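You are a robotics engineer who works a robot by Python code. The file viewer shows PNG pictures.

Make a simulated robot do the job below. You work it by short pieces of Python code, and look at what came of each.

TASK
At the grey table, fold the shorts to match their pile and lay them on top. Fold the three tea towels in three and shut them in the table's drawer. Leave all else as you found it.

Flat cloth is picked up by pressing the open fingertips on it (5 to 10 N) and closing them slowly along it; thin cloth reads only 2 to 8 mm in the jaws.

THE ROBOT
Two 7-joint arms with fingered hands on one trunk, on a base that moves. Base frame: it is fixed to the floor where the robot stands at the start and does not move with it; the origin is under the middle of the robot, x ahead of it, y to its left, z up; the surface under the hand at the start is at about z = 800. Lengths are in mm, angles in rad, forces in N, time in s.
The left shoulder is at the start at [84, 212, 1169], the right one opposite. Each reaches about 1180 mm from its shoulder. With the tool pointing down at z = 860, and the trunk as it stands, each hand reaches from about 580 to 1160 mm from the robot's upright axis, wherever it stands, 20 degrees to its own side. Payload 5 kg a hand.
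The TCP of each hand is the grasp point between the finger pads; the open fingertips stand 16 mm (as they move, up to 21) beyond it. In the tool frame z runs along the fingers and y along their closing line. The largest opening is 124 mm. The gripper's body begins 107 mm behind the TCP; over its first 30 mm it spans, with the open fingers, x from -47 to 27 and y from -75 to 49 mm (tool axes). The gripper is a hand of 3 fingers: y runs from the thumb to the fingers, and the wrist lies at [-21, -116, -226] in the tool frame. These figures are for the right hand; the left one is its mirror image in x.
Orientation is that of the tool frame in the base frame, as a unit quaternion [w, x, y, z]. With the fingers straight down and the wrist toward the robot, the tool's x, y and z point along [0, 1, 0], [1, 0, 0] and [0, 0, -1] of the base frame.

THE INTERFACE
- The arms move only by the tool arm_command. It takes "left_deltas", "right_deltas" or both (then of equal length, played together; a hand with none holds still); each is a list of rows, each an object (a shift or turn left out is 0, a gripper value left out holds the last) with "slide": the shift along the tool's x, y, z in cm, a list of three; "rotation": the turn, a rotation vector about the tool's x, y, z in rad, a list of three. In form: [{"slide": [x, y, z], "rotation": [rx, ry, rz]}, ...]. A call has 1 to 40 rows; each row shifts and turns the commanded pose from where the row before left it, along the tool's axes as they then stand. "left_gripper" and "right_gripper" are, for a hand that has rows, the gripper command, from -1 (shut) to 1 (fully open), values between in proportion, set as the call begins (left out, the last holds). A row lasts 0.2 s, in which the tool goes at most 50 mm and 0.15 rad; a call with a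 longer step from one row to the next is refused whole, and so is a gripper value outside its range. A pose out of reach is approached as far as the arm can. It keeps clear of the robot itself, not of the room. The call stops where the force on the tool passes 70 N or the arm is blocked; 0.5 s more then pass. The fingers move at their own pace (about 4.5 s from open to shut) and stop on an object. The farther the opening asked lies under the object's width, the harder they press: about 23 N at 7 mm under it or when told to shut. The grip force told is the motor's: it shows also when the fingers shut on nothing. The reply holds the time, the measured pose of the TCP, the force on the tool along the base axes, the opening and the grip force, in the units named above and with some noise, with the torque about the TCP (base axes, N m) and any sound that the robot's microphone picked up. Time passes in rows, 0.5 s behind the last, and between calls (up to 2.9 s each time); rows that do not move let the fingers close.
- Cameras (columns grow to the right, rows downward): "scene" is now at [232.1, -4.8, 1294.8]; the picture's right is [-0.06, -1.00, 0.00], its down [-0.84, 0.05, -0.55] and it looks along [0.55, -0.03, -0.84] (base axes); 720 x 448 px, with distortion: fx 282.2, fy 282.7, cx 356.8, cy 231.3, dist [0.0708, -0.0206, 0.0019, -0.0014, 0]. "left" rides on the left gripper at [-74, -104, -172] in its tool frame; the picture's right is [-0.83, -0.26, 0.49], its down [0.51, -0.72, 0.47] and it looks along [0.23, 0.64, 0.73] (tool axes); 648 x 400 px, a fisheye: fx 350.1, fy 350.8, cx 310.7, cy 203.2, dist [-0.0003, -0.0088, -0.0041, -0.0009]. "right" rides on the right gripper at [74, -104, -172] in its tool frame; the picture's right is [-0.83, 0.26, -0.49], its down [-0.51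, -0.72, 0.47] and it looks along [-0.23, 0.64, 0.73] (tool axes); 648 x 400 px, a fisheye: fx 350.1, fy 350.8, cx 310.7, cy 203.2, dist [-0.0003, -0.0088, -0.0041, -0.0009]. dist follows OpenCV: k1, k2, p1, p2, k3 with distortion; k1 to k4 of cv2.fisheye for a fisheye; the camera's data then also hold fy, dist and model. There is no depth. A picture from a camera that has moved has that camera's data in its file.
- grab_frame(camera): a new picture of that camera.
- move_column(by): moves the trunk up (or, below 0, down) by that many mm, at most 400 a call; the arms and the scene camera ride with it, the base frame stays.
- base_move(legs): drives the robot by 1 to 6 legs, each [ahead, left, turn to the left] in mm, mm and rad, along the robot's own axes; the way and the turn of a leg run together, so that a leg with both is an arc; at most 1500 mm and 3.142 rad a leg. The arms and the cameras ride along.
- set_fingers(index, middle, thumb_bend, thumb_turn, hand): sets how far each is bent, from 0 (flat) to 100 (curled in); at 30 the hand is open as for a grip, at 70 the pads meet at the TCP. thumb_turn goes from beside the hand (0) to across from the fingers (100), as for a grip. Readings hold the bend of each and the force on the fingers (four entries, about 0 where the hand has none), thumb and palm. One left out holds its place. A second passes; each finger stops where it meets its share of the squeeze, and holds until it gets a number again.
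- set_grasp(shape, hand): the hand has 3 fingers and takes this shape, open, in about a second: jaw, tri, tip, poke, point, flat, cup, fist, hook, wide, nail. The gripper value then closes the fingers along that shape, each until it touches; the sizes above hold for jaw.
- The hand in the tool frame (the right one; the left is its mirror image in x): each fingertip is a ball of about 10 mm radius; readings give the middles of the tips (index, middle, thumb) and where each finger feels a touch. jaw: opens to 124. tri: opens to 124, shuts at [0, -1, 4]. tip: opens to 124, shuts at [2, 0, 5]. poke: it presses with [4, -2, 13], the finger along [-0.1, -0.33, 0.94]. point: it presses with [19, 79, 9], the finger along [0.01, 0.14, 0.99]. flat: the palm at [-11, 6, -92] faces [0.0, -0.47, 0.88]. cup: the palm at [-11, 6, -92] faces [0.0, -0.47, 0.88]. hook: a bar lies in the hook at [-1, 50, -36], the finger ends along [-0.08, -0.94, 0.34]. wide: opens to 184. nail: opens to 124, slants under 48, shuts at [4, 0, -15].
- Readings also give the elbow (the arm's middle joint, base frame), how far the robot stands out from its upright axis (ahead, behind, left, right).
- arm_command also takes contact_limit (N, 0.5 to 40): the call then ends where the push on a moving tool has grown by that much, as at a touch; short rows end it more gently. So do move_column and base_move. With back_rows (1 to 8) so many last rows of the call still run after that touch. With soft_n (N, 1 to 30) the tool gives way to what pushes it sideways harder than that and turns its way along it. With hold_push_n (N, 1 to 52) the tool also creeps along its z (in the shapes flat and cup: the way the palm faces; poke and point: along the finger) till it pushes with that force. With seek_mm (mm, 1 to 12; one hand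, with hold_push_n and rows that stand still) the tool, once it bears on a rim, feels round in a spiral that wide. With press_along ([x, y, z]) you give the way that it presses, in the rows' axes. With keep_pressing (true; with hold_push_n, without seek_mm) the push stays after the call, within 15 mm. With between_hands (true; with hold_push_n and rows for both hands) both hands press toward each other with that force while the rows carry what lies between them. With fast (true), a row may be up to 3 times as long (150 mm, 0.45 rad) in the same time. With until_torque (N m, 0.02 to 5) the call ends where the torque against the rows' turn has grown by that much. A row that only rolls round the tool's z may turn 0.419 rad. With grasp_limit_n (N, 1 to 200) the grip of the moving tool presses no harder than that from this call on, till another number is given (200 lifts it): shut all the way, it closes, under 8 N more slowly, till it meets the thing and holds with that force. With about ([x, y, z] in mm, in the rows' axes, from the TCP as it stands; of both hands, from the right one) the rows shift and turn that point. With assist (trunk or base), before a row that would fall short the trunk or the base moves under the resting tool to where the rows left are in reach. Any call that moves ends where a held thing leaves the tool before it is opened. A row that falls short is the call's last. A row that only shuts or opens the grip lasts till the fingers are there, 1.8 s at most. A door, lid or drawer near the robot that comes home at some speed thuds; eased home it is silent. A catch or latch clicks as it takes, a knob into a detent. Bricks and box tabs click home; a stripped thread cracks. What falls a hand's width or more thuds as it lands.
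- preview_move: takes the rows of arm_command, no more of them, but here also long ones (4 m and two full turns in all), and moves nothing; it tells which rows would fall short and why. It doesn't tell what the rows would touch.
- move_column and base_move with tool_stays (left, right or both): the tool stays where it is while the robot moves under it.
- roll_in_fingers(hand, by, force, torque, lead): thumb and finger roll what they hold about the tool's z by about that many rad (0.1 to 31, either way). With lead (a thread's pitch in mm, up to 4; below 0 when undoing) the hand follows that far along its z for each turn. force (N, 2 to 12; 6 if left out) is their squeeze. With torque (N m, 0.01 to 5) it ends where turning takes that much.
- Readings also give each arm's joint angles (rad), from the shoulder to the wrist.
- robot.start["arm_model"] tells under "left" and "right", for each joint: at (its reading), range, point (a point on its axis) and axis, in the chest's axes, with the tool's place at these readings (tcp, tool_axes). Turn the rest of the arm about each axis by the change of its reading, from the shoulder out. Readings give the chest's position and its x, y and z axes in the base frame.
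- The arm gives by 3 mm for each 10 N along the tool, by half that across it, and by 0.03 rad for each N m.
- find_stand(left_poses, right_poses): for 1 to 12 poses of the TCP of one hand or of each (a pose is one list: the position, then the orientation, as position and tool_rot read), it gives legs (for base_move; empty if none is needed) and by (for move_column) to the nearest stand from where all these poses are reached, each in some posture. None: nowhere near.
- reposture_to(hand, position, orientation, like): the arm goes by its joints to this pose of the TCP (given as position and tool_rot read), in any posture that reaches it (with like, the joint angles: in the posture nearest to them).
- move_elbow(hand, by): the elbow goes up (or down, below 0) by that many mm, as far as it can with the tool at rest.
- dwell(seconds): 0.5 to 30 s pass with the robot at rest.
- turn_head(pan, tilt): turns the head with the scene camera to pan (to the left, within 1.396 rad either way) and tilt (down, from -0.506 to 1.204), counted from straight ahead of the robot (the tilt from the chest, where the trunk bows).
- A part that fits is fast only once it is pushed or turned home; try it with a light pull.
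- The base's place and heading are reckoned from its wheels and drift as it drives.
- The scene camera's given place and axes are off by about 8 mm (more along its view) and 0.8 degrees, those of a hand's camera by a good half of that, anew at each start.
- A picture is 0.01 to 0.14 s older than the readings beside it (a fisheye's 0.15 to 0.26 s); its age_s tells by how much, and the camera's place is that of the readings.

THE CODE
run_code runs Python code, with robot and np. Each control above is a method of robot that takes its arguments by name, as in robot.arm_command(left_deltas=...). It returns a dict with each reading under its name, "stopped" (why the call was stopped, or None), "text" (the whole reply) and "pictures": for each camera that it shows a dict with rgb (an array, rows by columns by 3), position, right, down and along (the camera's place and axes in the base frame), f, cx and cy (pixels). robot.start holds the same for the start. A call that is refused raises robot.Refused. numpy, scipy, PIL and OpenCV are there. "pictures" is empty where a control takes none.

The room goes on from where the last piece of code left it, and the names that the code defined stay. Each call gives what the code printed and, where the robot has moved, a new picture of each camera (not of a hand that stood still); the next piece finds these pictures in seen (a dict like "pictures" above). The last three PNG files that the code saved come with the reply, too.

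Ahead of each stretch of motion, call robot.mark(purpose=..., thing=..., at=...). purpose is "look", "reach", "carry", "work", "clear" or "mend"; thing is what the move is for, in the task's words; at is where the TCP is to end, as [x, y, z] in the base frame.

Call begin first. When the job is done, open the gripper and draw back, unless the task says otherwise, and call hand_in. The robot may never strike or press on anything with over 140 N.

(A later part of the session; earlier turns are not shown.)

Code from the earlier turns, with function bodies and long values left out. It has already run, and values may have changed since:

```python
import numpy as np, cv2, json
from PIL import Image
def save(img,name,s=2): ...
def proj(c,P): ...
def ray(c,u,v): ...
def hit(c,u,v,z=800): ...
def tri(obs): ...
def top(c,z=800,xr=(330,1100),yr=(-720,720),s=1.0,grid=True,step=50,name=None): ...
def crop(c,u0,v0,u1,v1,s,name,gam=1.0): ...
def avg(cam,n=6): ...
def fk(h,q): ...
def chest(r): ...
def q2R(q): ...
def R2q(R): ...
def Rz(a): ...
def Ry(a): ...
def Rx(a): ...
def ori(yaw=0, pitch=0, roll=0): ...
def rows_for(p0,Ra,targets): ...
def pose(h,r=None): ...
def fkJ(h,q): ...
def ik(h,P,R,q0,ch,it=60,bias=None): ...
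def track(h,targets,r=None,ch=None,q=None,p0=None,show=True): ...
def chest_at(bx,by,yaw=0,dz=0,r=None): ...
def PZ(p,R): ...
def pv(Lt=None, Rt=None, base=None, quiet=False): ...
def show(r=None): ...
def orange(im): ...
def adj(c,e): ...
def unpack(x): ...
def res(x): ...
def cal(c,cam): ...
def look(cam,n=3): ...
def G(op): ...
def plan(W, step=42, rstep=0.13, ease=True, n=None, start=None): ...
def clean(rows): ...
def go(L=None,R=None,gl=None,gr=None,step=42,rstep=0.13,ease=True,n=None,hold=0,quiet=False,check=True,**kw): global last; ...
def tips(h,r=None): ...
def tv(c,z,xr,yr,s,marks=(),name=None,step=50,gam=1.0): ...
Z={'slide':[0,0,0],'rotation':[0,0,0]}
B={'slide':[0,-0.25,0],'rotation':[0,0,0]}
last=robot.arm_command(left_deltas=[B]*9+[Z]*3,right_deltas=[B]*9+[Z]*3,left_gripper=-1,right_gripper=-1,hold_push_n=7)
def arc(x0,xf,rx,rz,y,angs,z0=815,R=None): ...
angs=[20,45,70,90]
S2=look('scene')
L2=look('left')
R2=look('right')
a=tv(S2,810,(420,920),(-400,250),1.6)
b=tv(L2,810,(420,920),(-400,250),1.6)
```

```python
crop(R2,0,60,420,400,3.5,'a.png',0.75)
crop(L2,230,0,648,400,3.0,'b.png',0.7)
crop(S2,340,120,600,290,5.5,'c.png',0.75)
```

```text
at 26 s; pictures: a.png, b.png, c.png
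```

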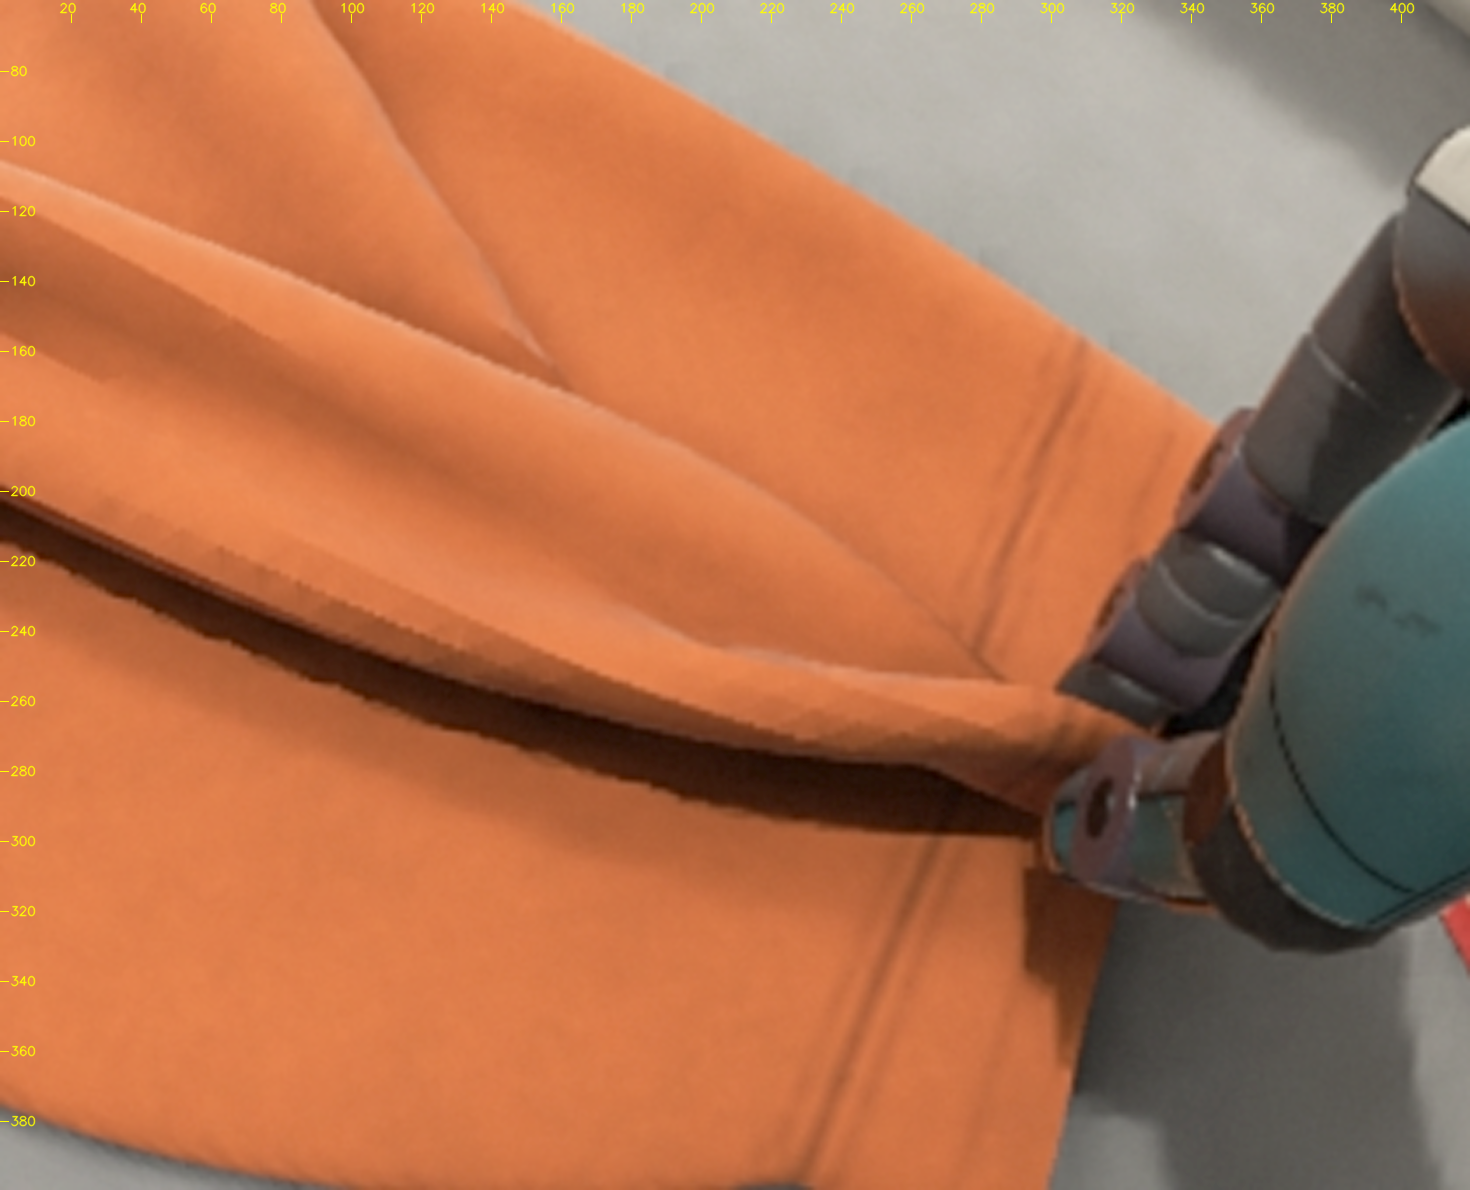

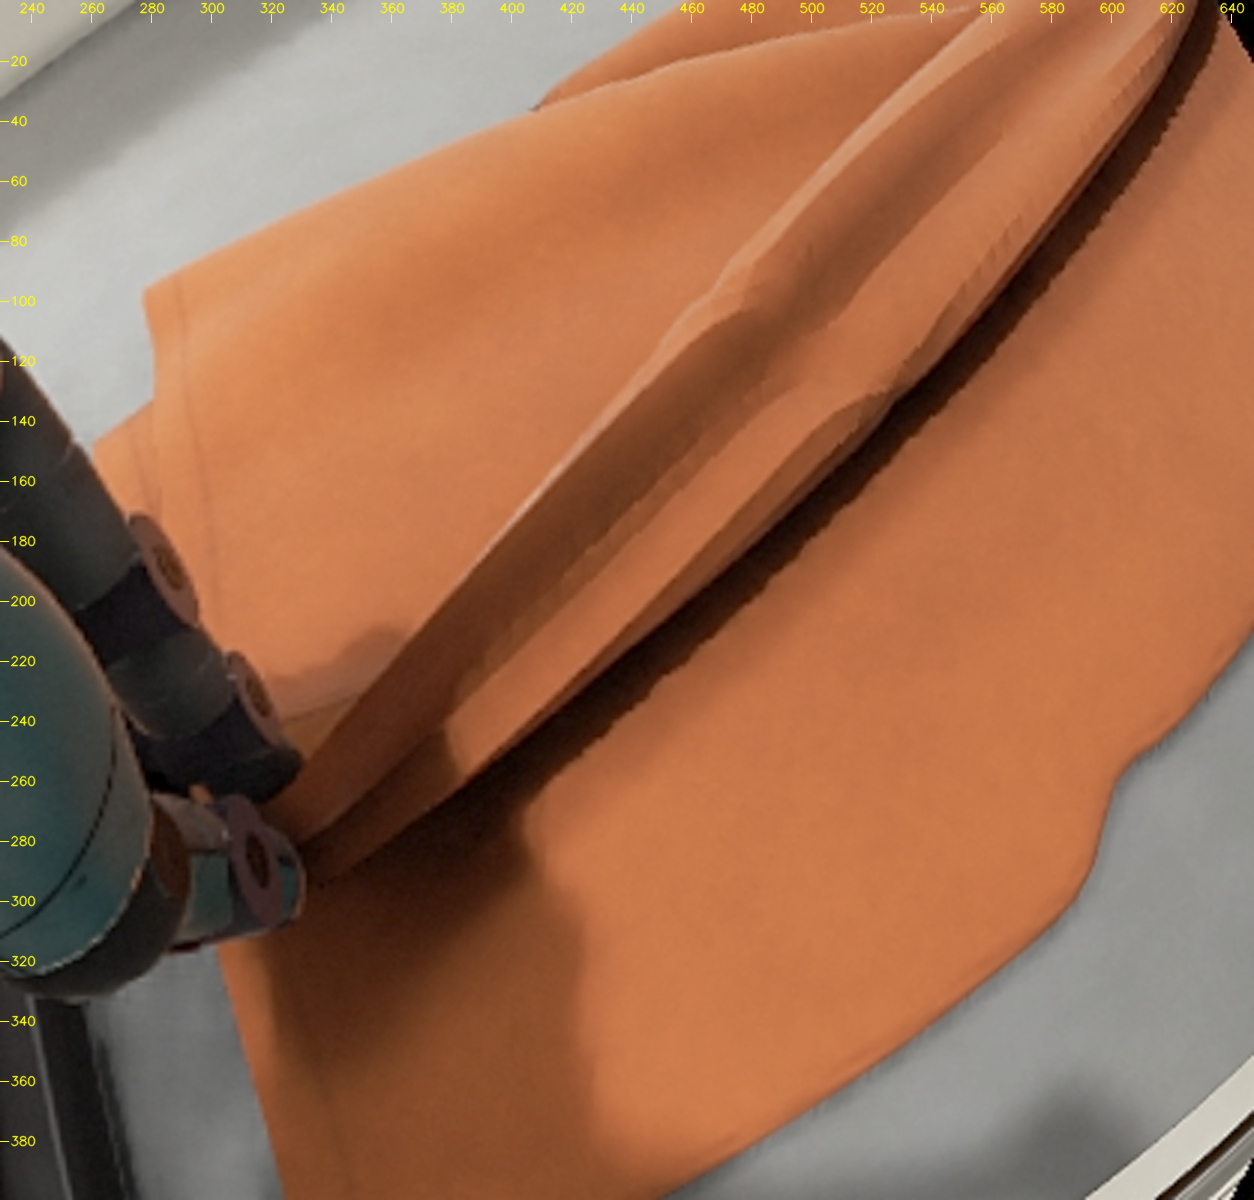

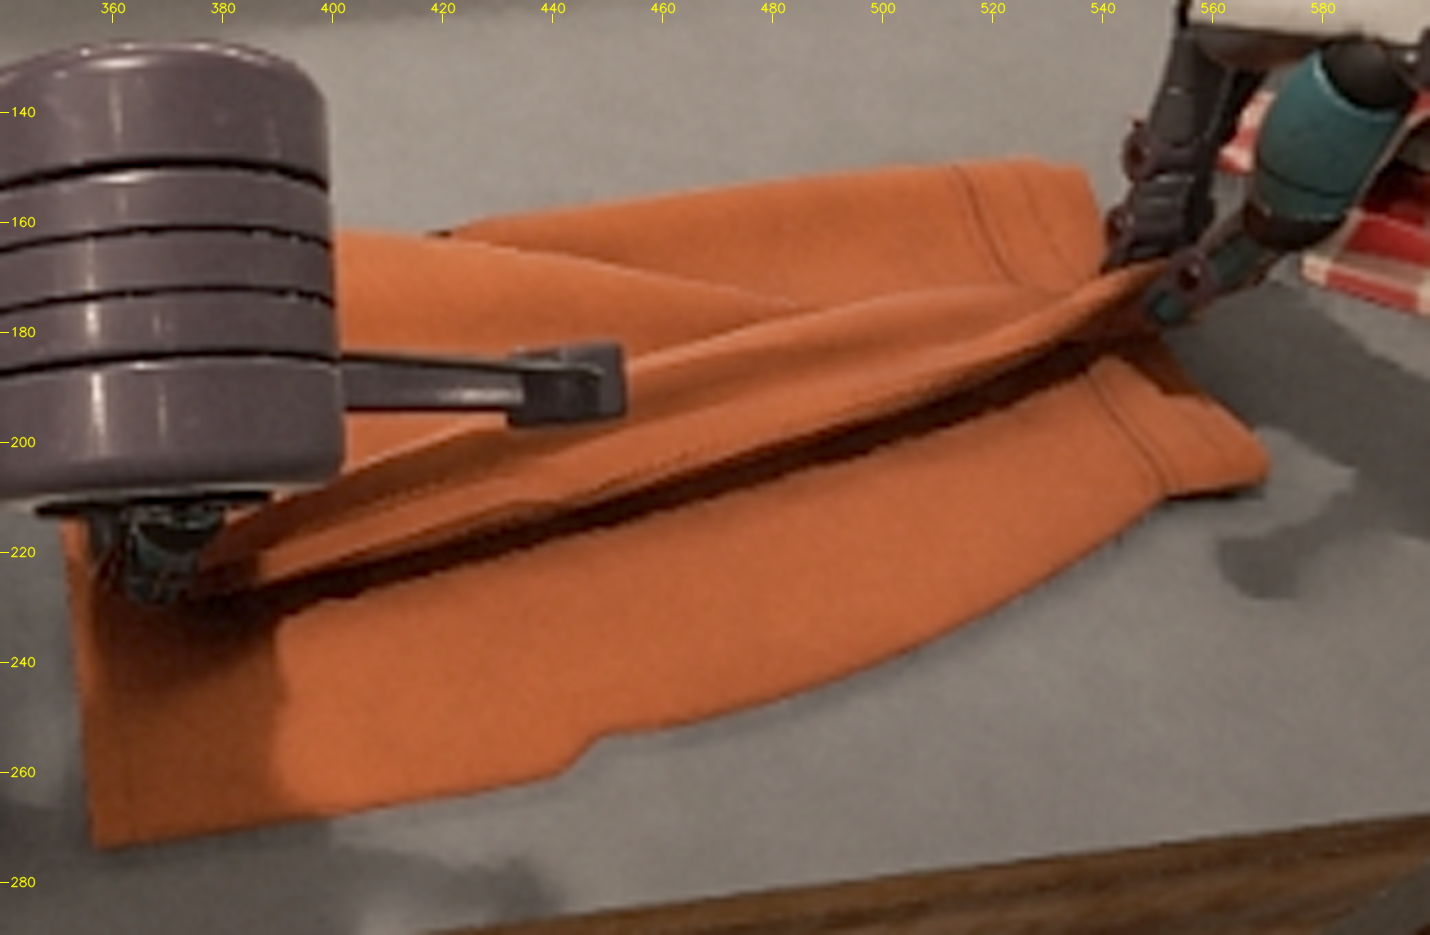

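```python
robot.mark(purpose='work',thing='the shorts',at=[540,143,840])
go(L=[([540,143,840],ori())],R=[([678,-281,836],ori())],step=16)
def pair(z=810,xr=(420,920),yr=(-400,250),cams=('scene','left','right'),s=1.3,marks=(),gam=0.8,name='a.png'):
    out={c:look(c) for c in cams}
    ims=[tv(out[c],z,xr,yr,s,marks,gam=gam) for c in cams]
    if len(ims)==3: ims.append(np.zeros_like(ims[0])); im=np.vstack([np.hstack(ims[:2]),np.hstack(ims[2:])])
    else: im=np.hstack(ims)
    Image.fromarray(im).save(name); return out
V=pair()
```

```text
rows 5
t 27.7 stopped None base [17.1, 210.5, -0.005] chest [82.9, 207.8, 1179.7] out [720.0, 280.0, 460.0, 660.0]
  left [540.9, 142.5, 839.5] F [2.3, -4.7, -0.1] open 0.0 gf 22.9 ff [0.1, 0.1, 0.0, 0.0, 0.1, 0.0] elbow [511.0, 592.0, 989.9] q [1.707, 0.445, -1.468, 2.34, 0.583, -1.894, 1.67]
  right [677.5, -279.9, 835.4] F [-0.9, 4.2, -0.1] open 0.0 gf 22.9 ff [0.0, 0.0, 0.0, 0.0, 0.0, 0.1] elbow [173.0, -360.0, 856.1] q [0.681, 0.826, 0.178, 1.995, 0.808, -1.466, 0.194]
  >> ["left joints allow a turn about the tool's z of: [4.712, -1.047]", "right joints allow a turn about the tool's z of: [1.047, -3.491]"]
at 28 s; pictures: scene, right, left, a.png
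```

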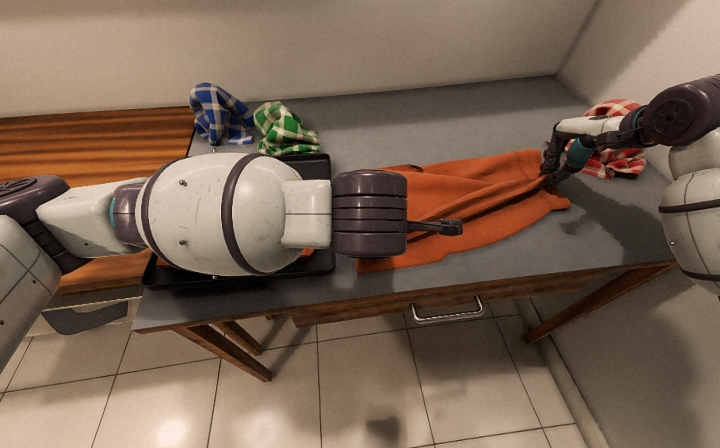

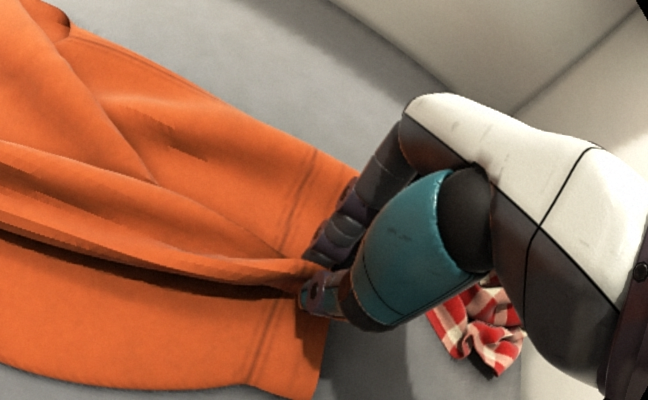

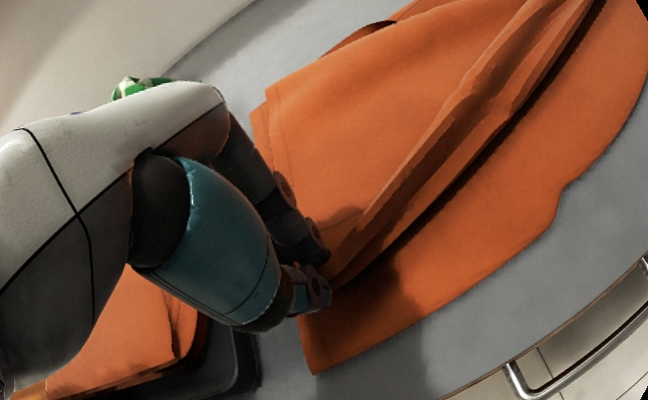

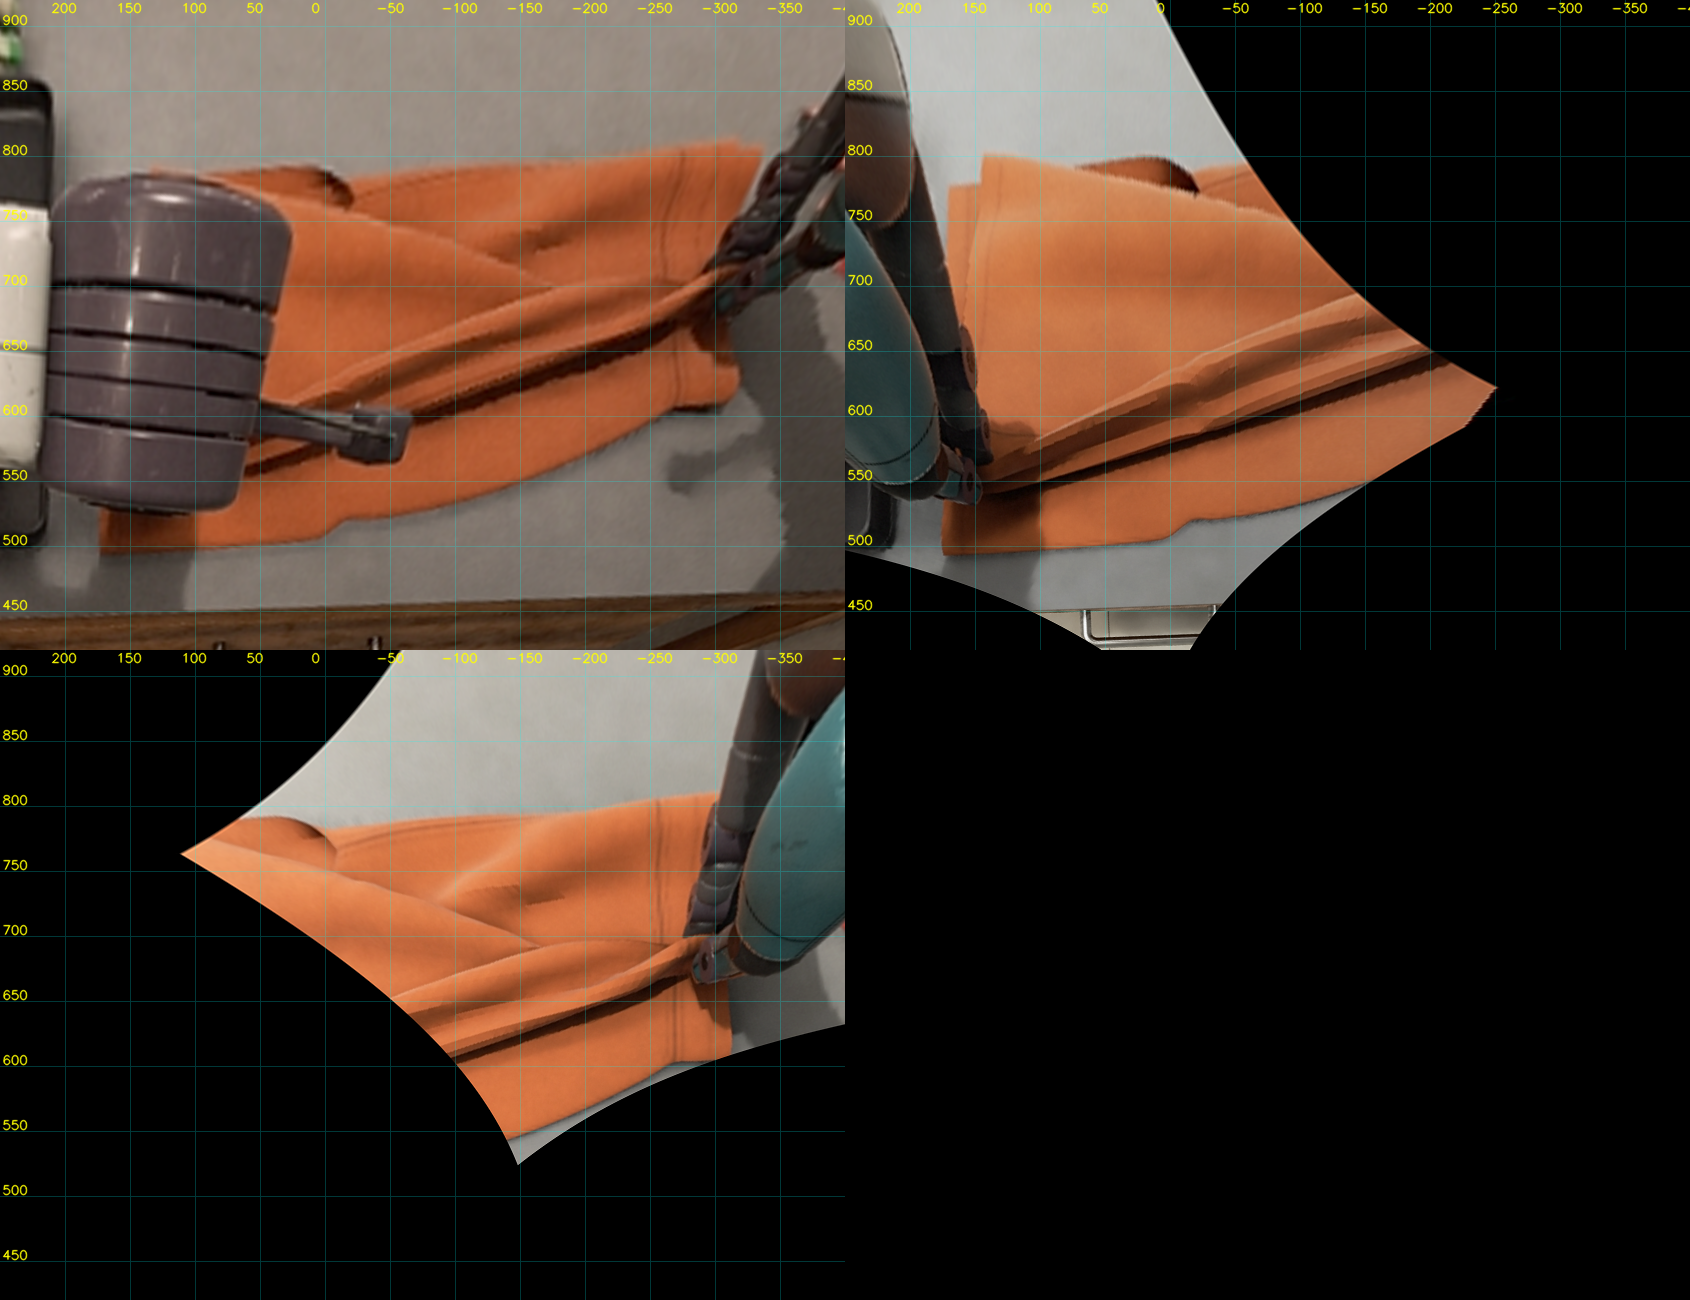

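```python
crop(V['left'],0,180,400,400,4,'a.png',0.7)
crop(V['left'],220,0,520,200,5,'b.png',0.8)
crop(V['scene'],470,130,590,225,10,'c.png',0.8)
```

```text
at 28 s; pictures: a.png, b.png, c.png
```

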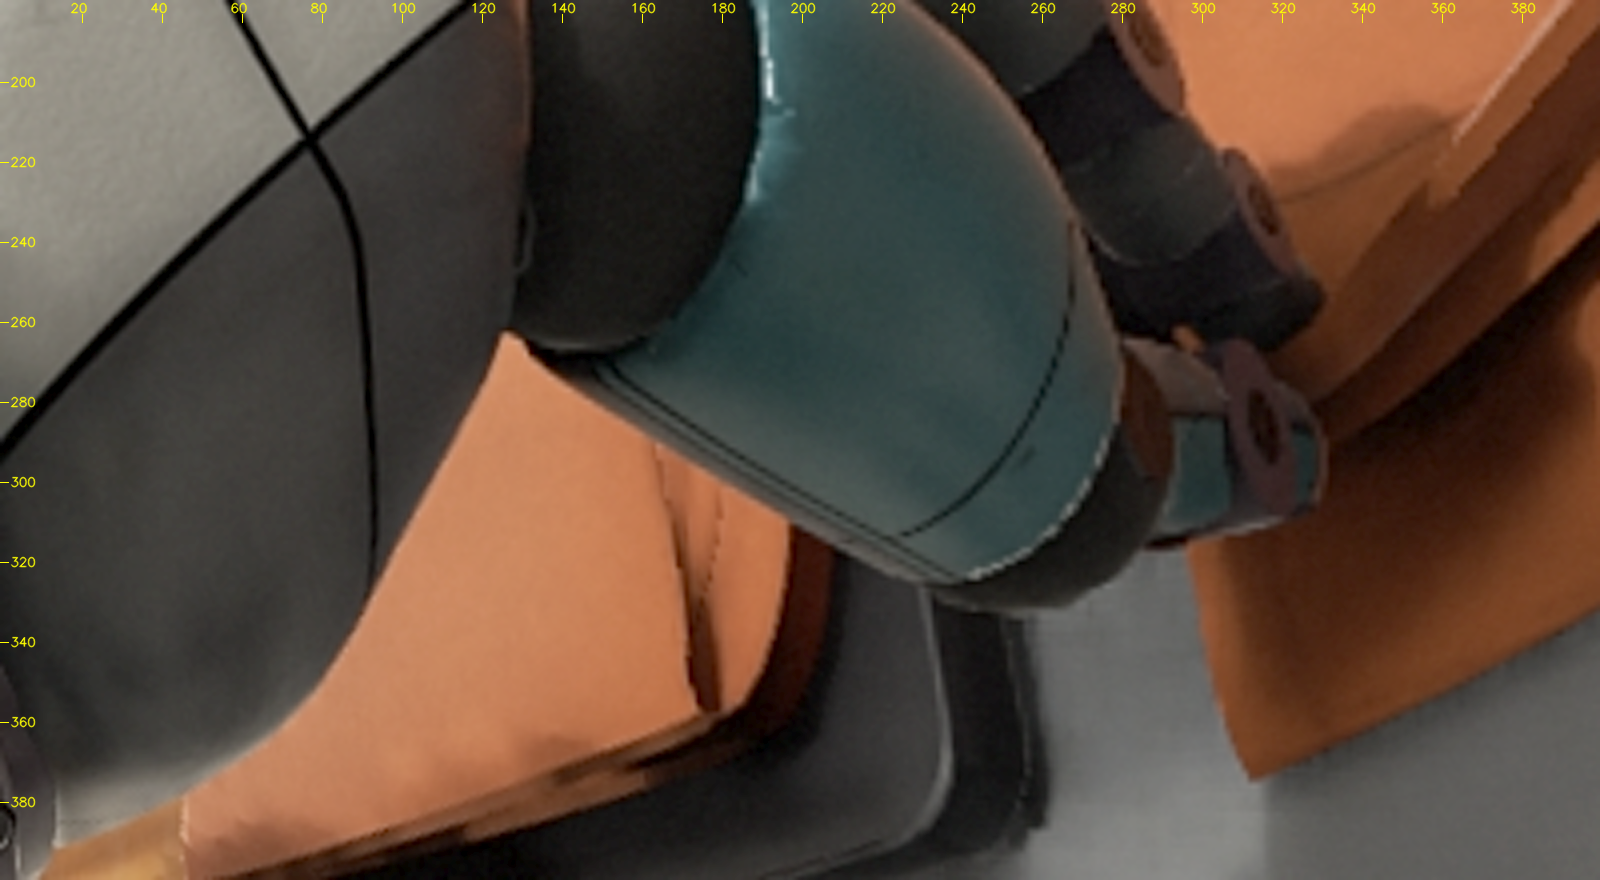

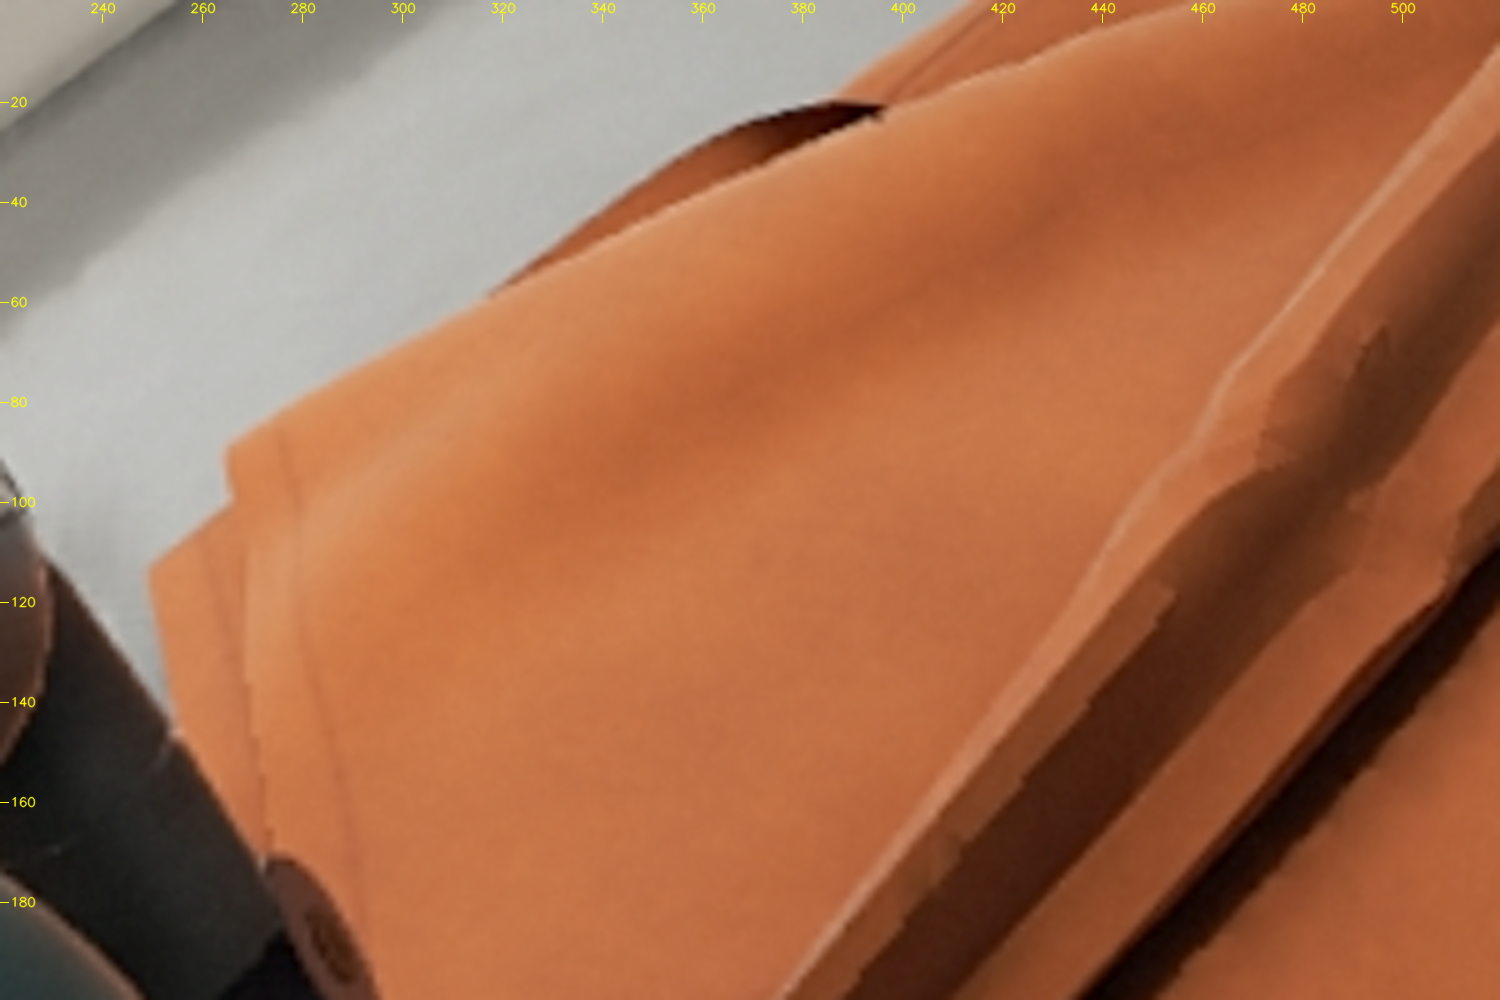

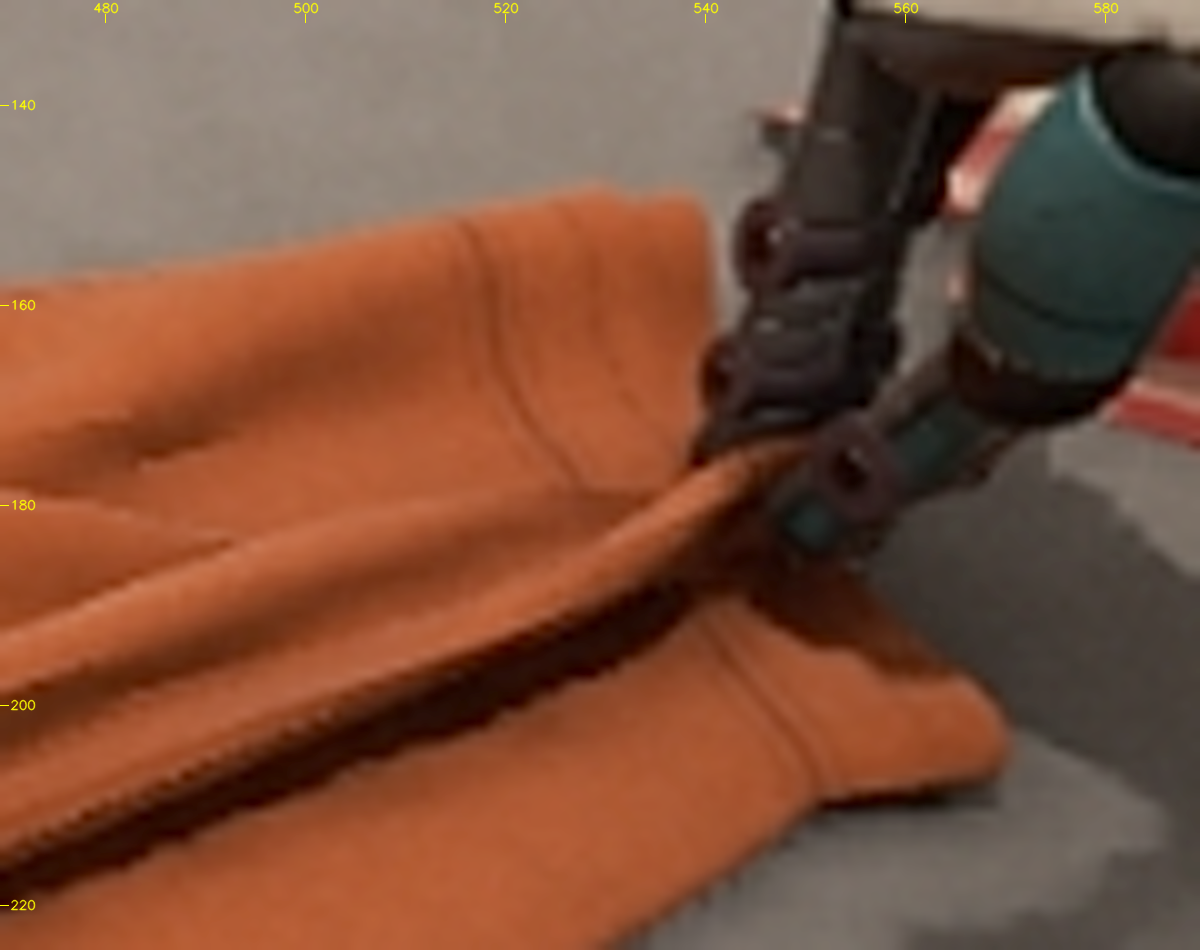

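```python
robot.mark(purpose='mend',thing='the shorts',at=[560,140,885])
go(L=[([552,138,830],ori())],step=12,quiet=True)
last=robot.arm_command(left_deltas=[Z]*5,left_gripper=G(40))
go(L=[([560,140,885],ori())],step=25)
V=pair()
crop(V['left'],180,60,648,400,3.2,'b.png',0.7)
```

```text
rows 4
t 31.6 stopped None base [17.1, 210.5, -0.005] chest [82.9, 207.7, 1178.8] out [720.0, 280.0, 460.0, 660.0]
  left [559.1, 140.1, 884.8] F [0.1, 0.0, -0.3] open 40.2 gf 0.1 ff [0.0, 0.1, 0.0, 0.1, 0.0, 0.1] elbow [535.9, 592.0, 1062.9] q [1.885, 0.445, -1.501, 2.323, 0.744, -1.845, 1.731]
  right [677.8, -280.9, 835.7] F [0.0, 0.4, -0.3] open 0.0 gf 23.8 ff [0.1, 0.1, 0.1, 0.0, 0.0, 0.0] elbow [174.0, -361.0, 856.1] q [0.684, 0.827, 0.178, 1.993, 0.806, -1.468, 0.194]
  >> ["left joints allow a turn about the tool's z of: [4.712, -1.047]"]
at 32 s; pictures: scene, left, a.png, b.png
```

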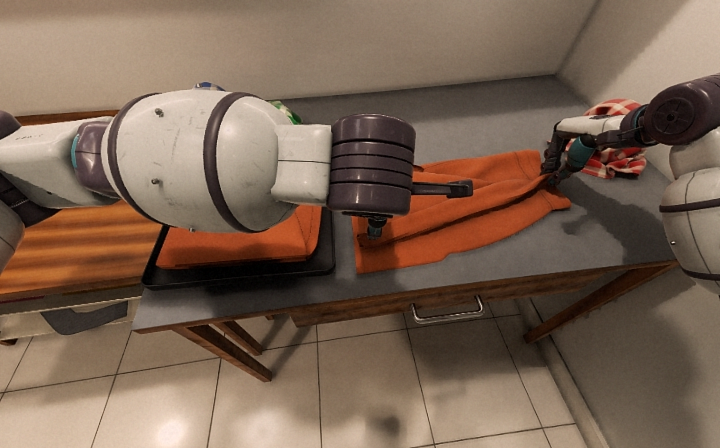

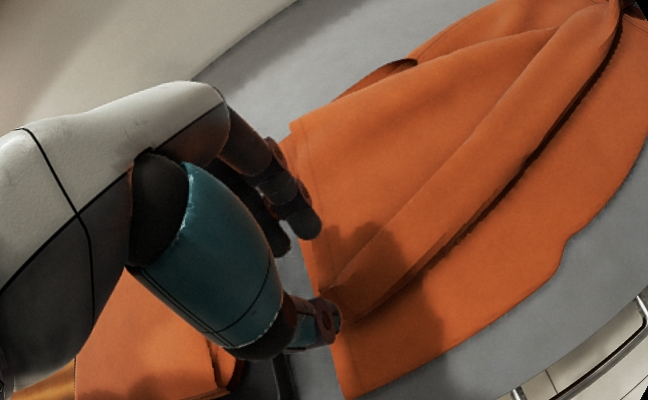

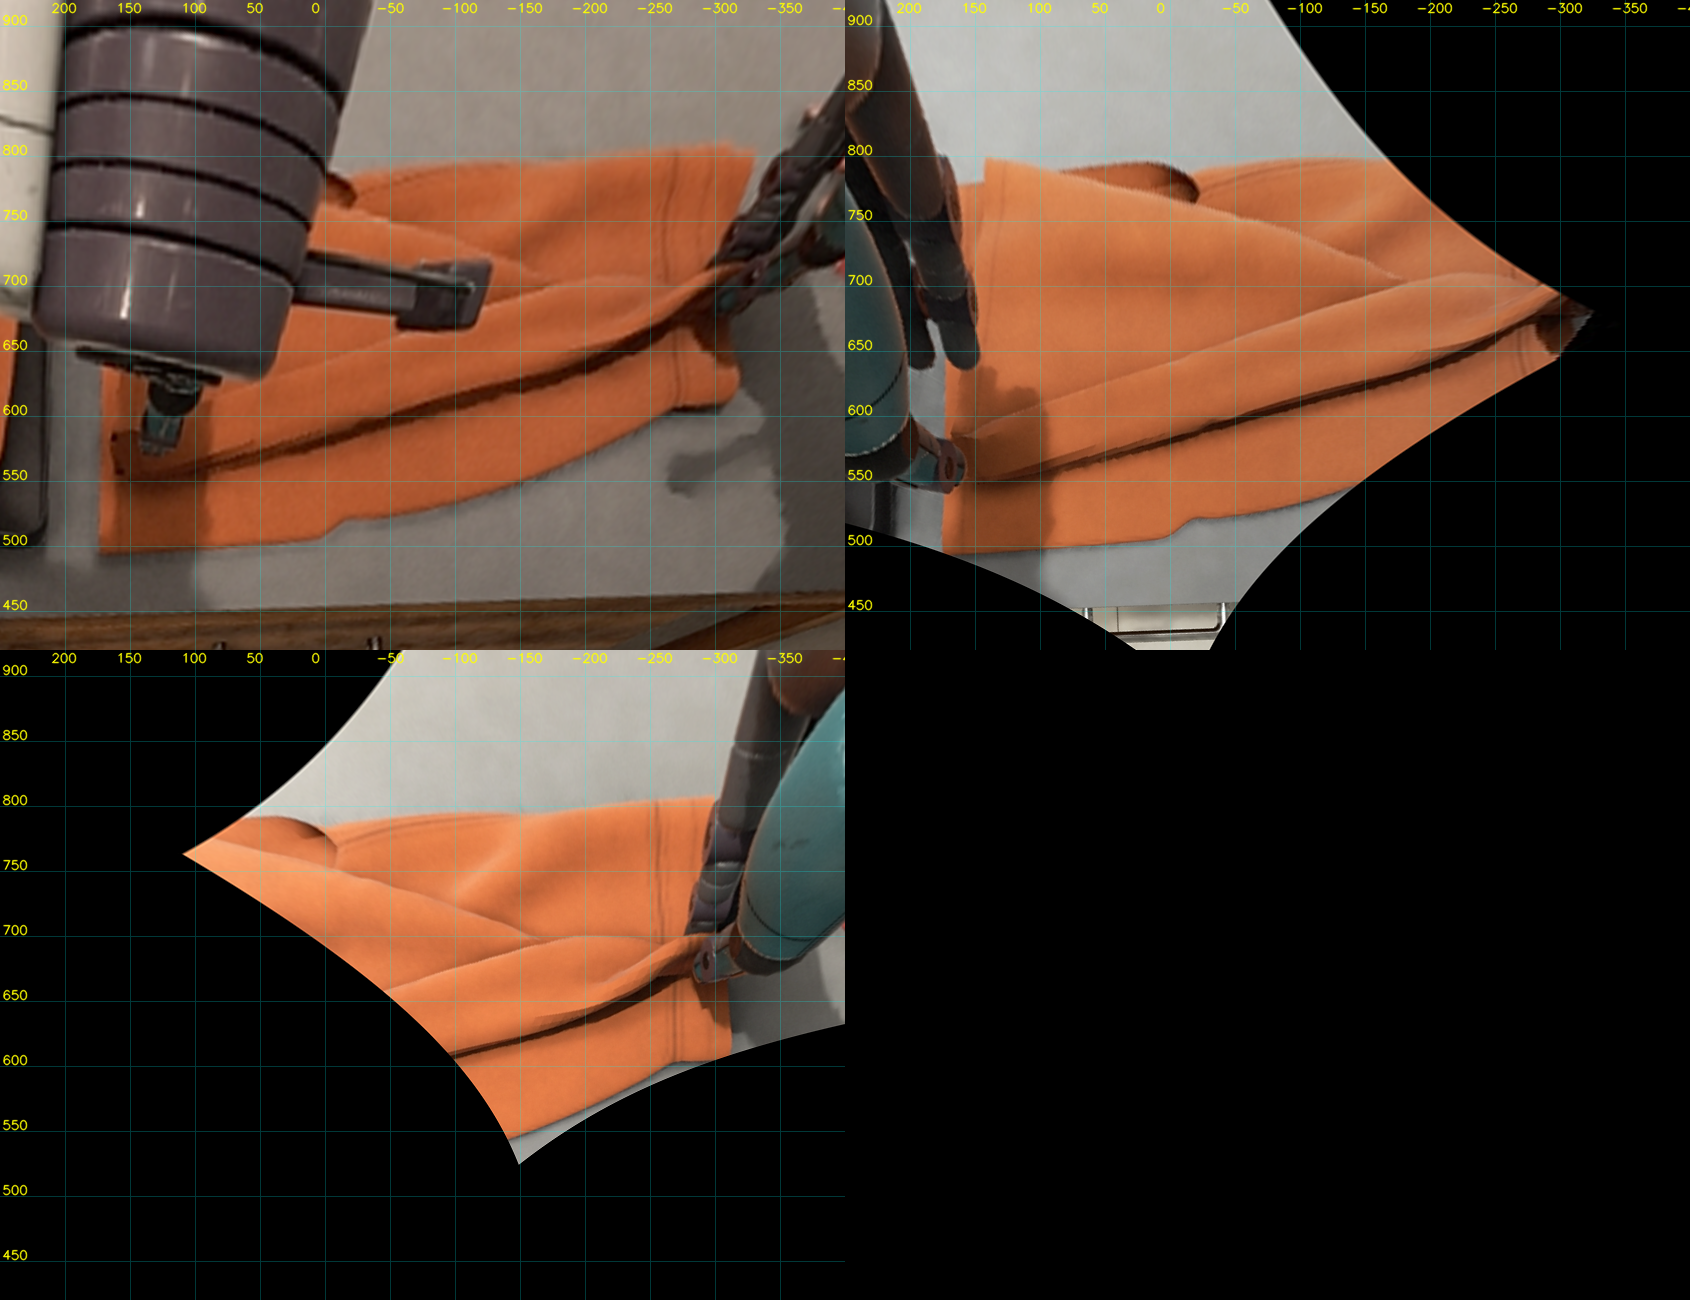

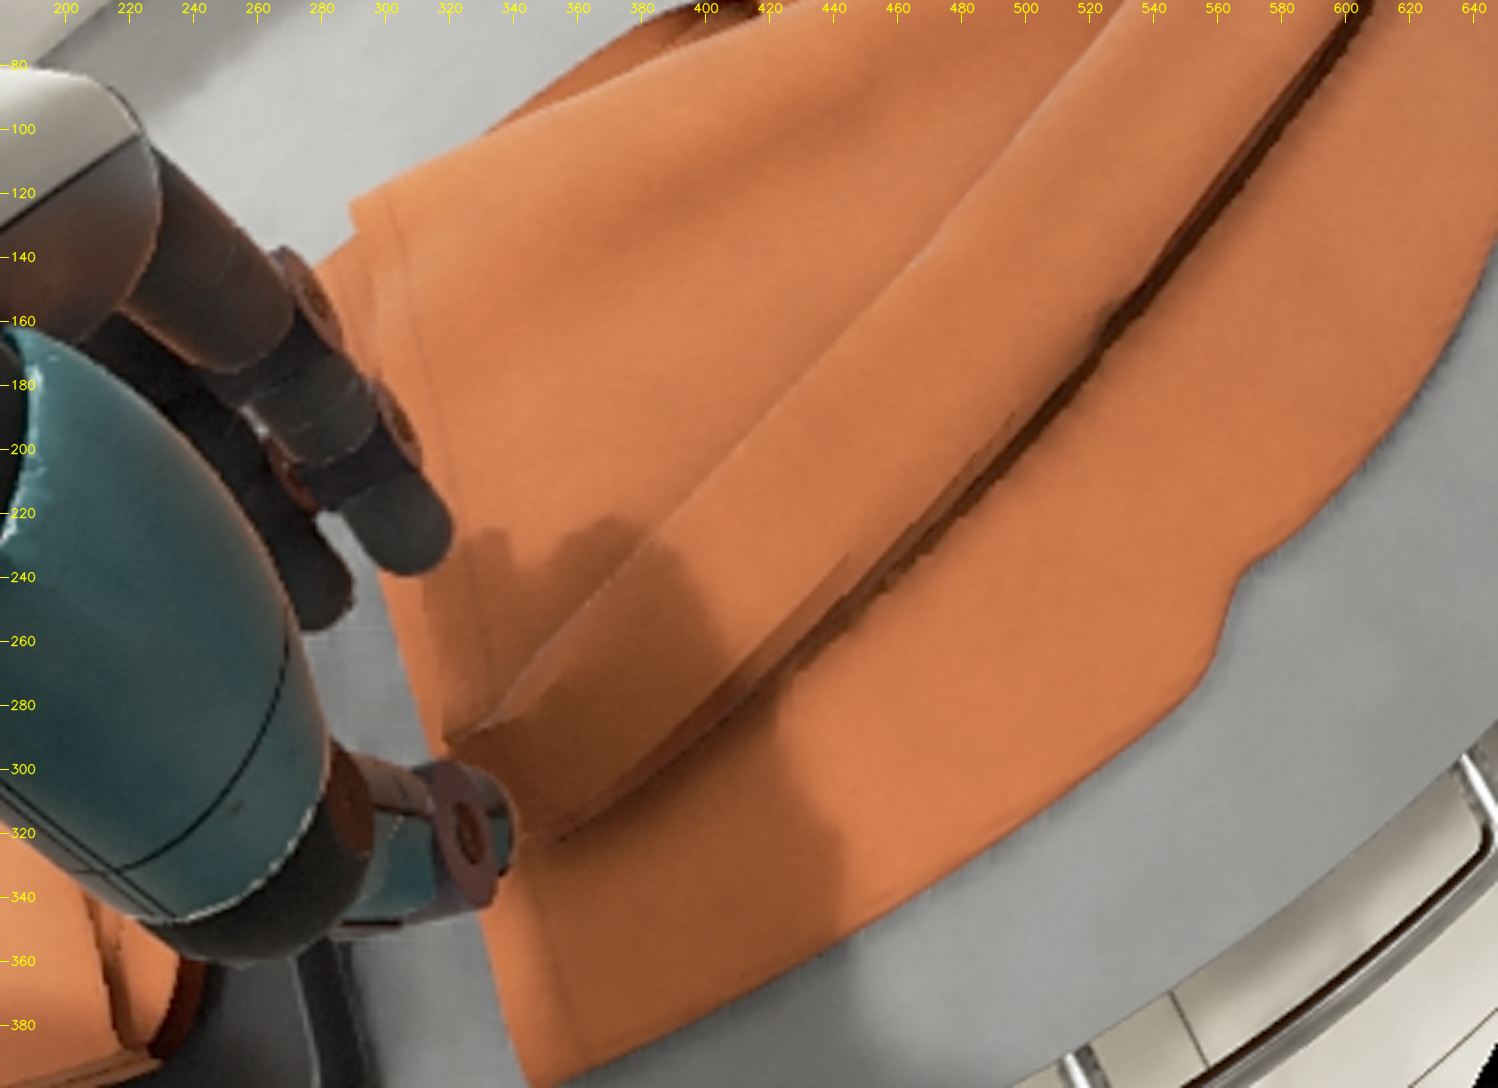

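```python
robot.mark(purpose='mend',thing='the shorts',at=[680,-280,880])
last=robot.arm_command(right_deltas=[Z]*5,right_gripper=G(36))
go(R=[([680,-280,880],ori())],step=25)
V=pair()
crop(V['right'],0,60,420,400,3.5,'b.png',0.75)
crop(V['scene'],440,130,590,235,9,'c.png',0.8)
```

```text
rows 2
t 34.4 stopped None base [17.1, 210.5, -0.005] chest [82.9, 207.8, 1178.9] out [740.0, 280.0, 460.0, 670.0]
  left [559.2, 140.2, 884.6] F [0.0, 0.1, -0.2] open 40.2 gf 0.1 ff [0.0, 0.0, 0.0, 0.0, 0.0, 0.0] elbow [535.9, 592.0, 1062.9] q [1.885, 0.445, -1.501, 2.323, 0.744, -1.845, 1.731]
  right [680.5, -279.5, 880.1] F [0.1, 0.1, -0.4] open 35.2 gf 0.0 ff [0.1, 0.0, 0.1, 0.1, 0.0, 0.0] elbow [193.0, -370.8, 874.0] q [0.754, 0.862, 0.171, 2.009, 0.846, -1.534, 0.222]
  >> ["right joints allow a turn about the tool's z of: [2.269, -3.491]"]
at 35 s; pictures: scene, right, a.png, b.png, c.png
```

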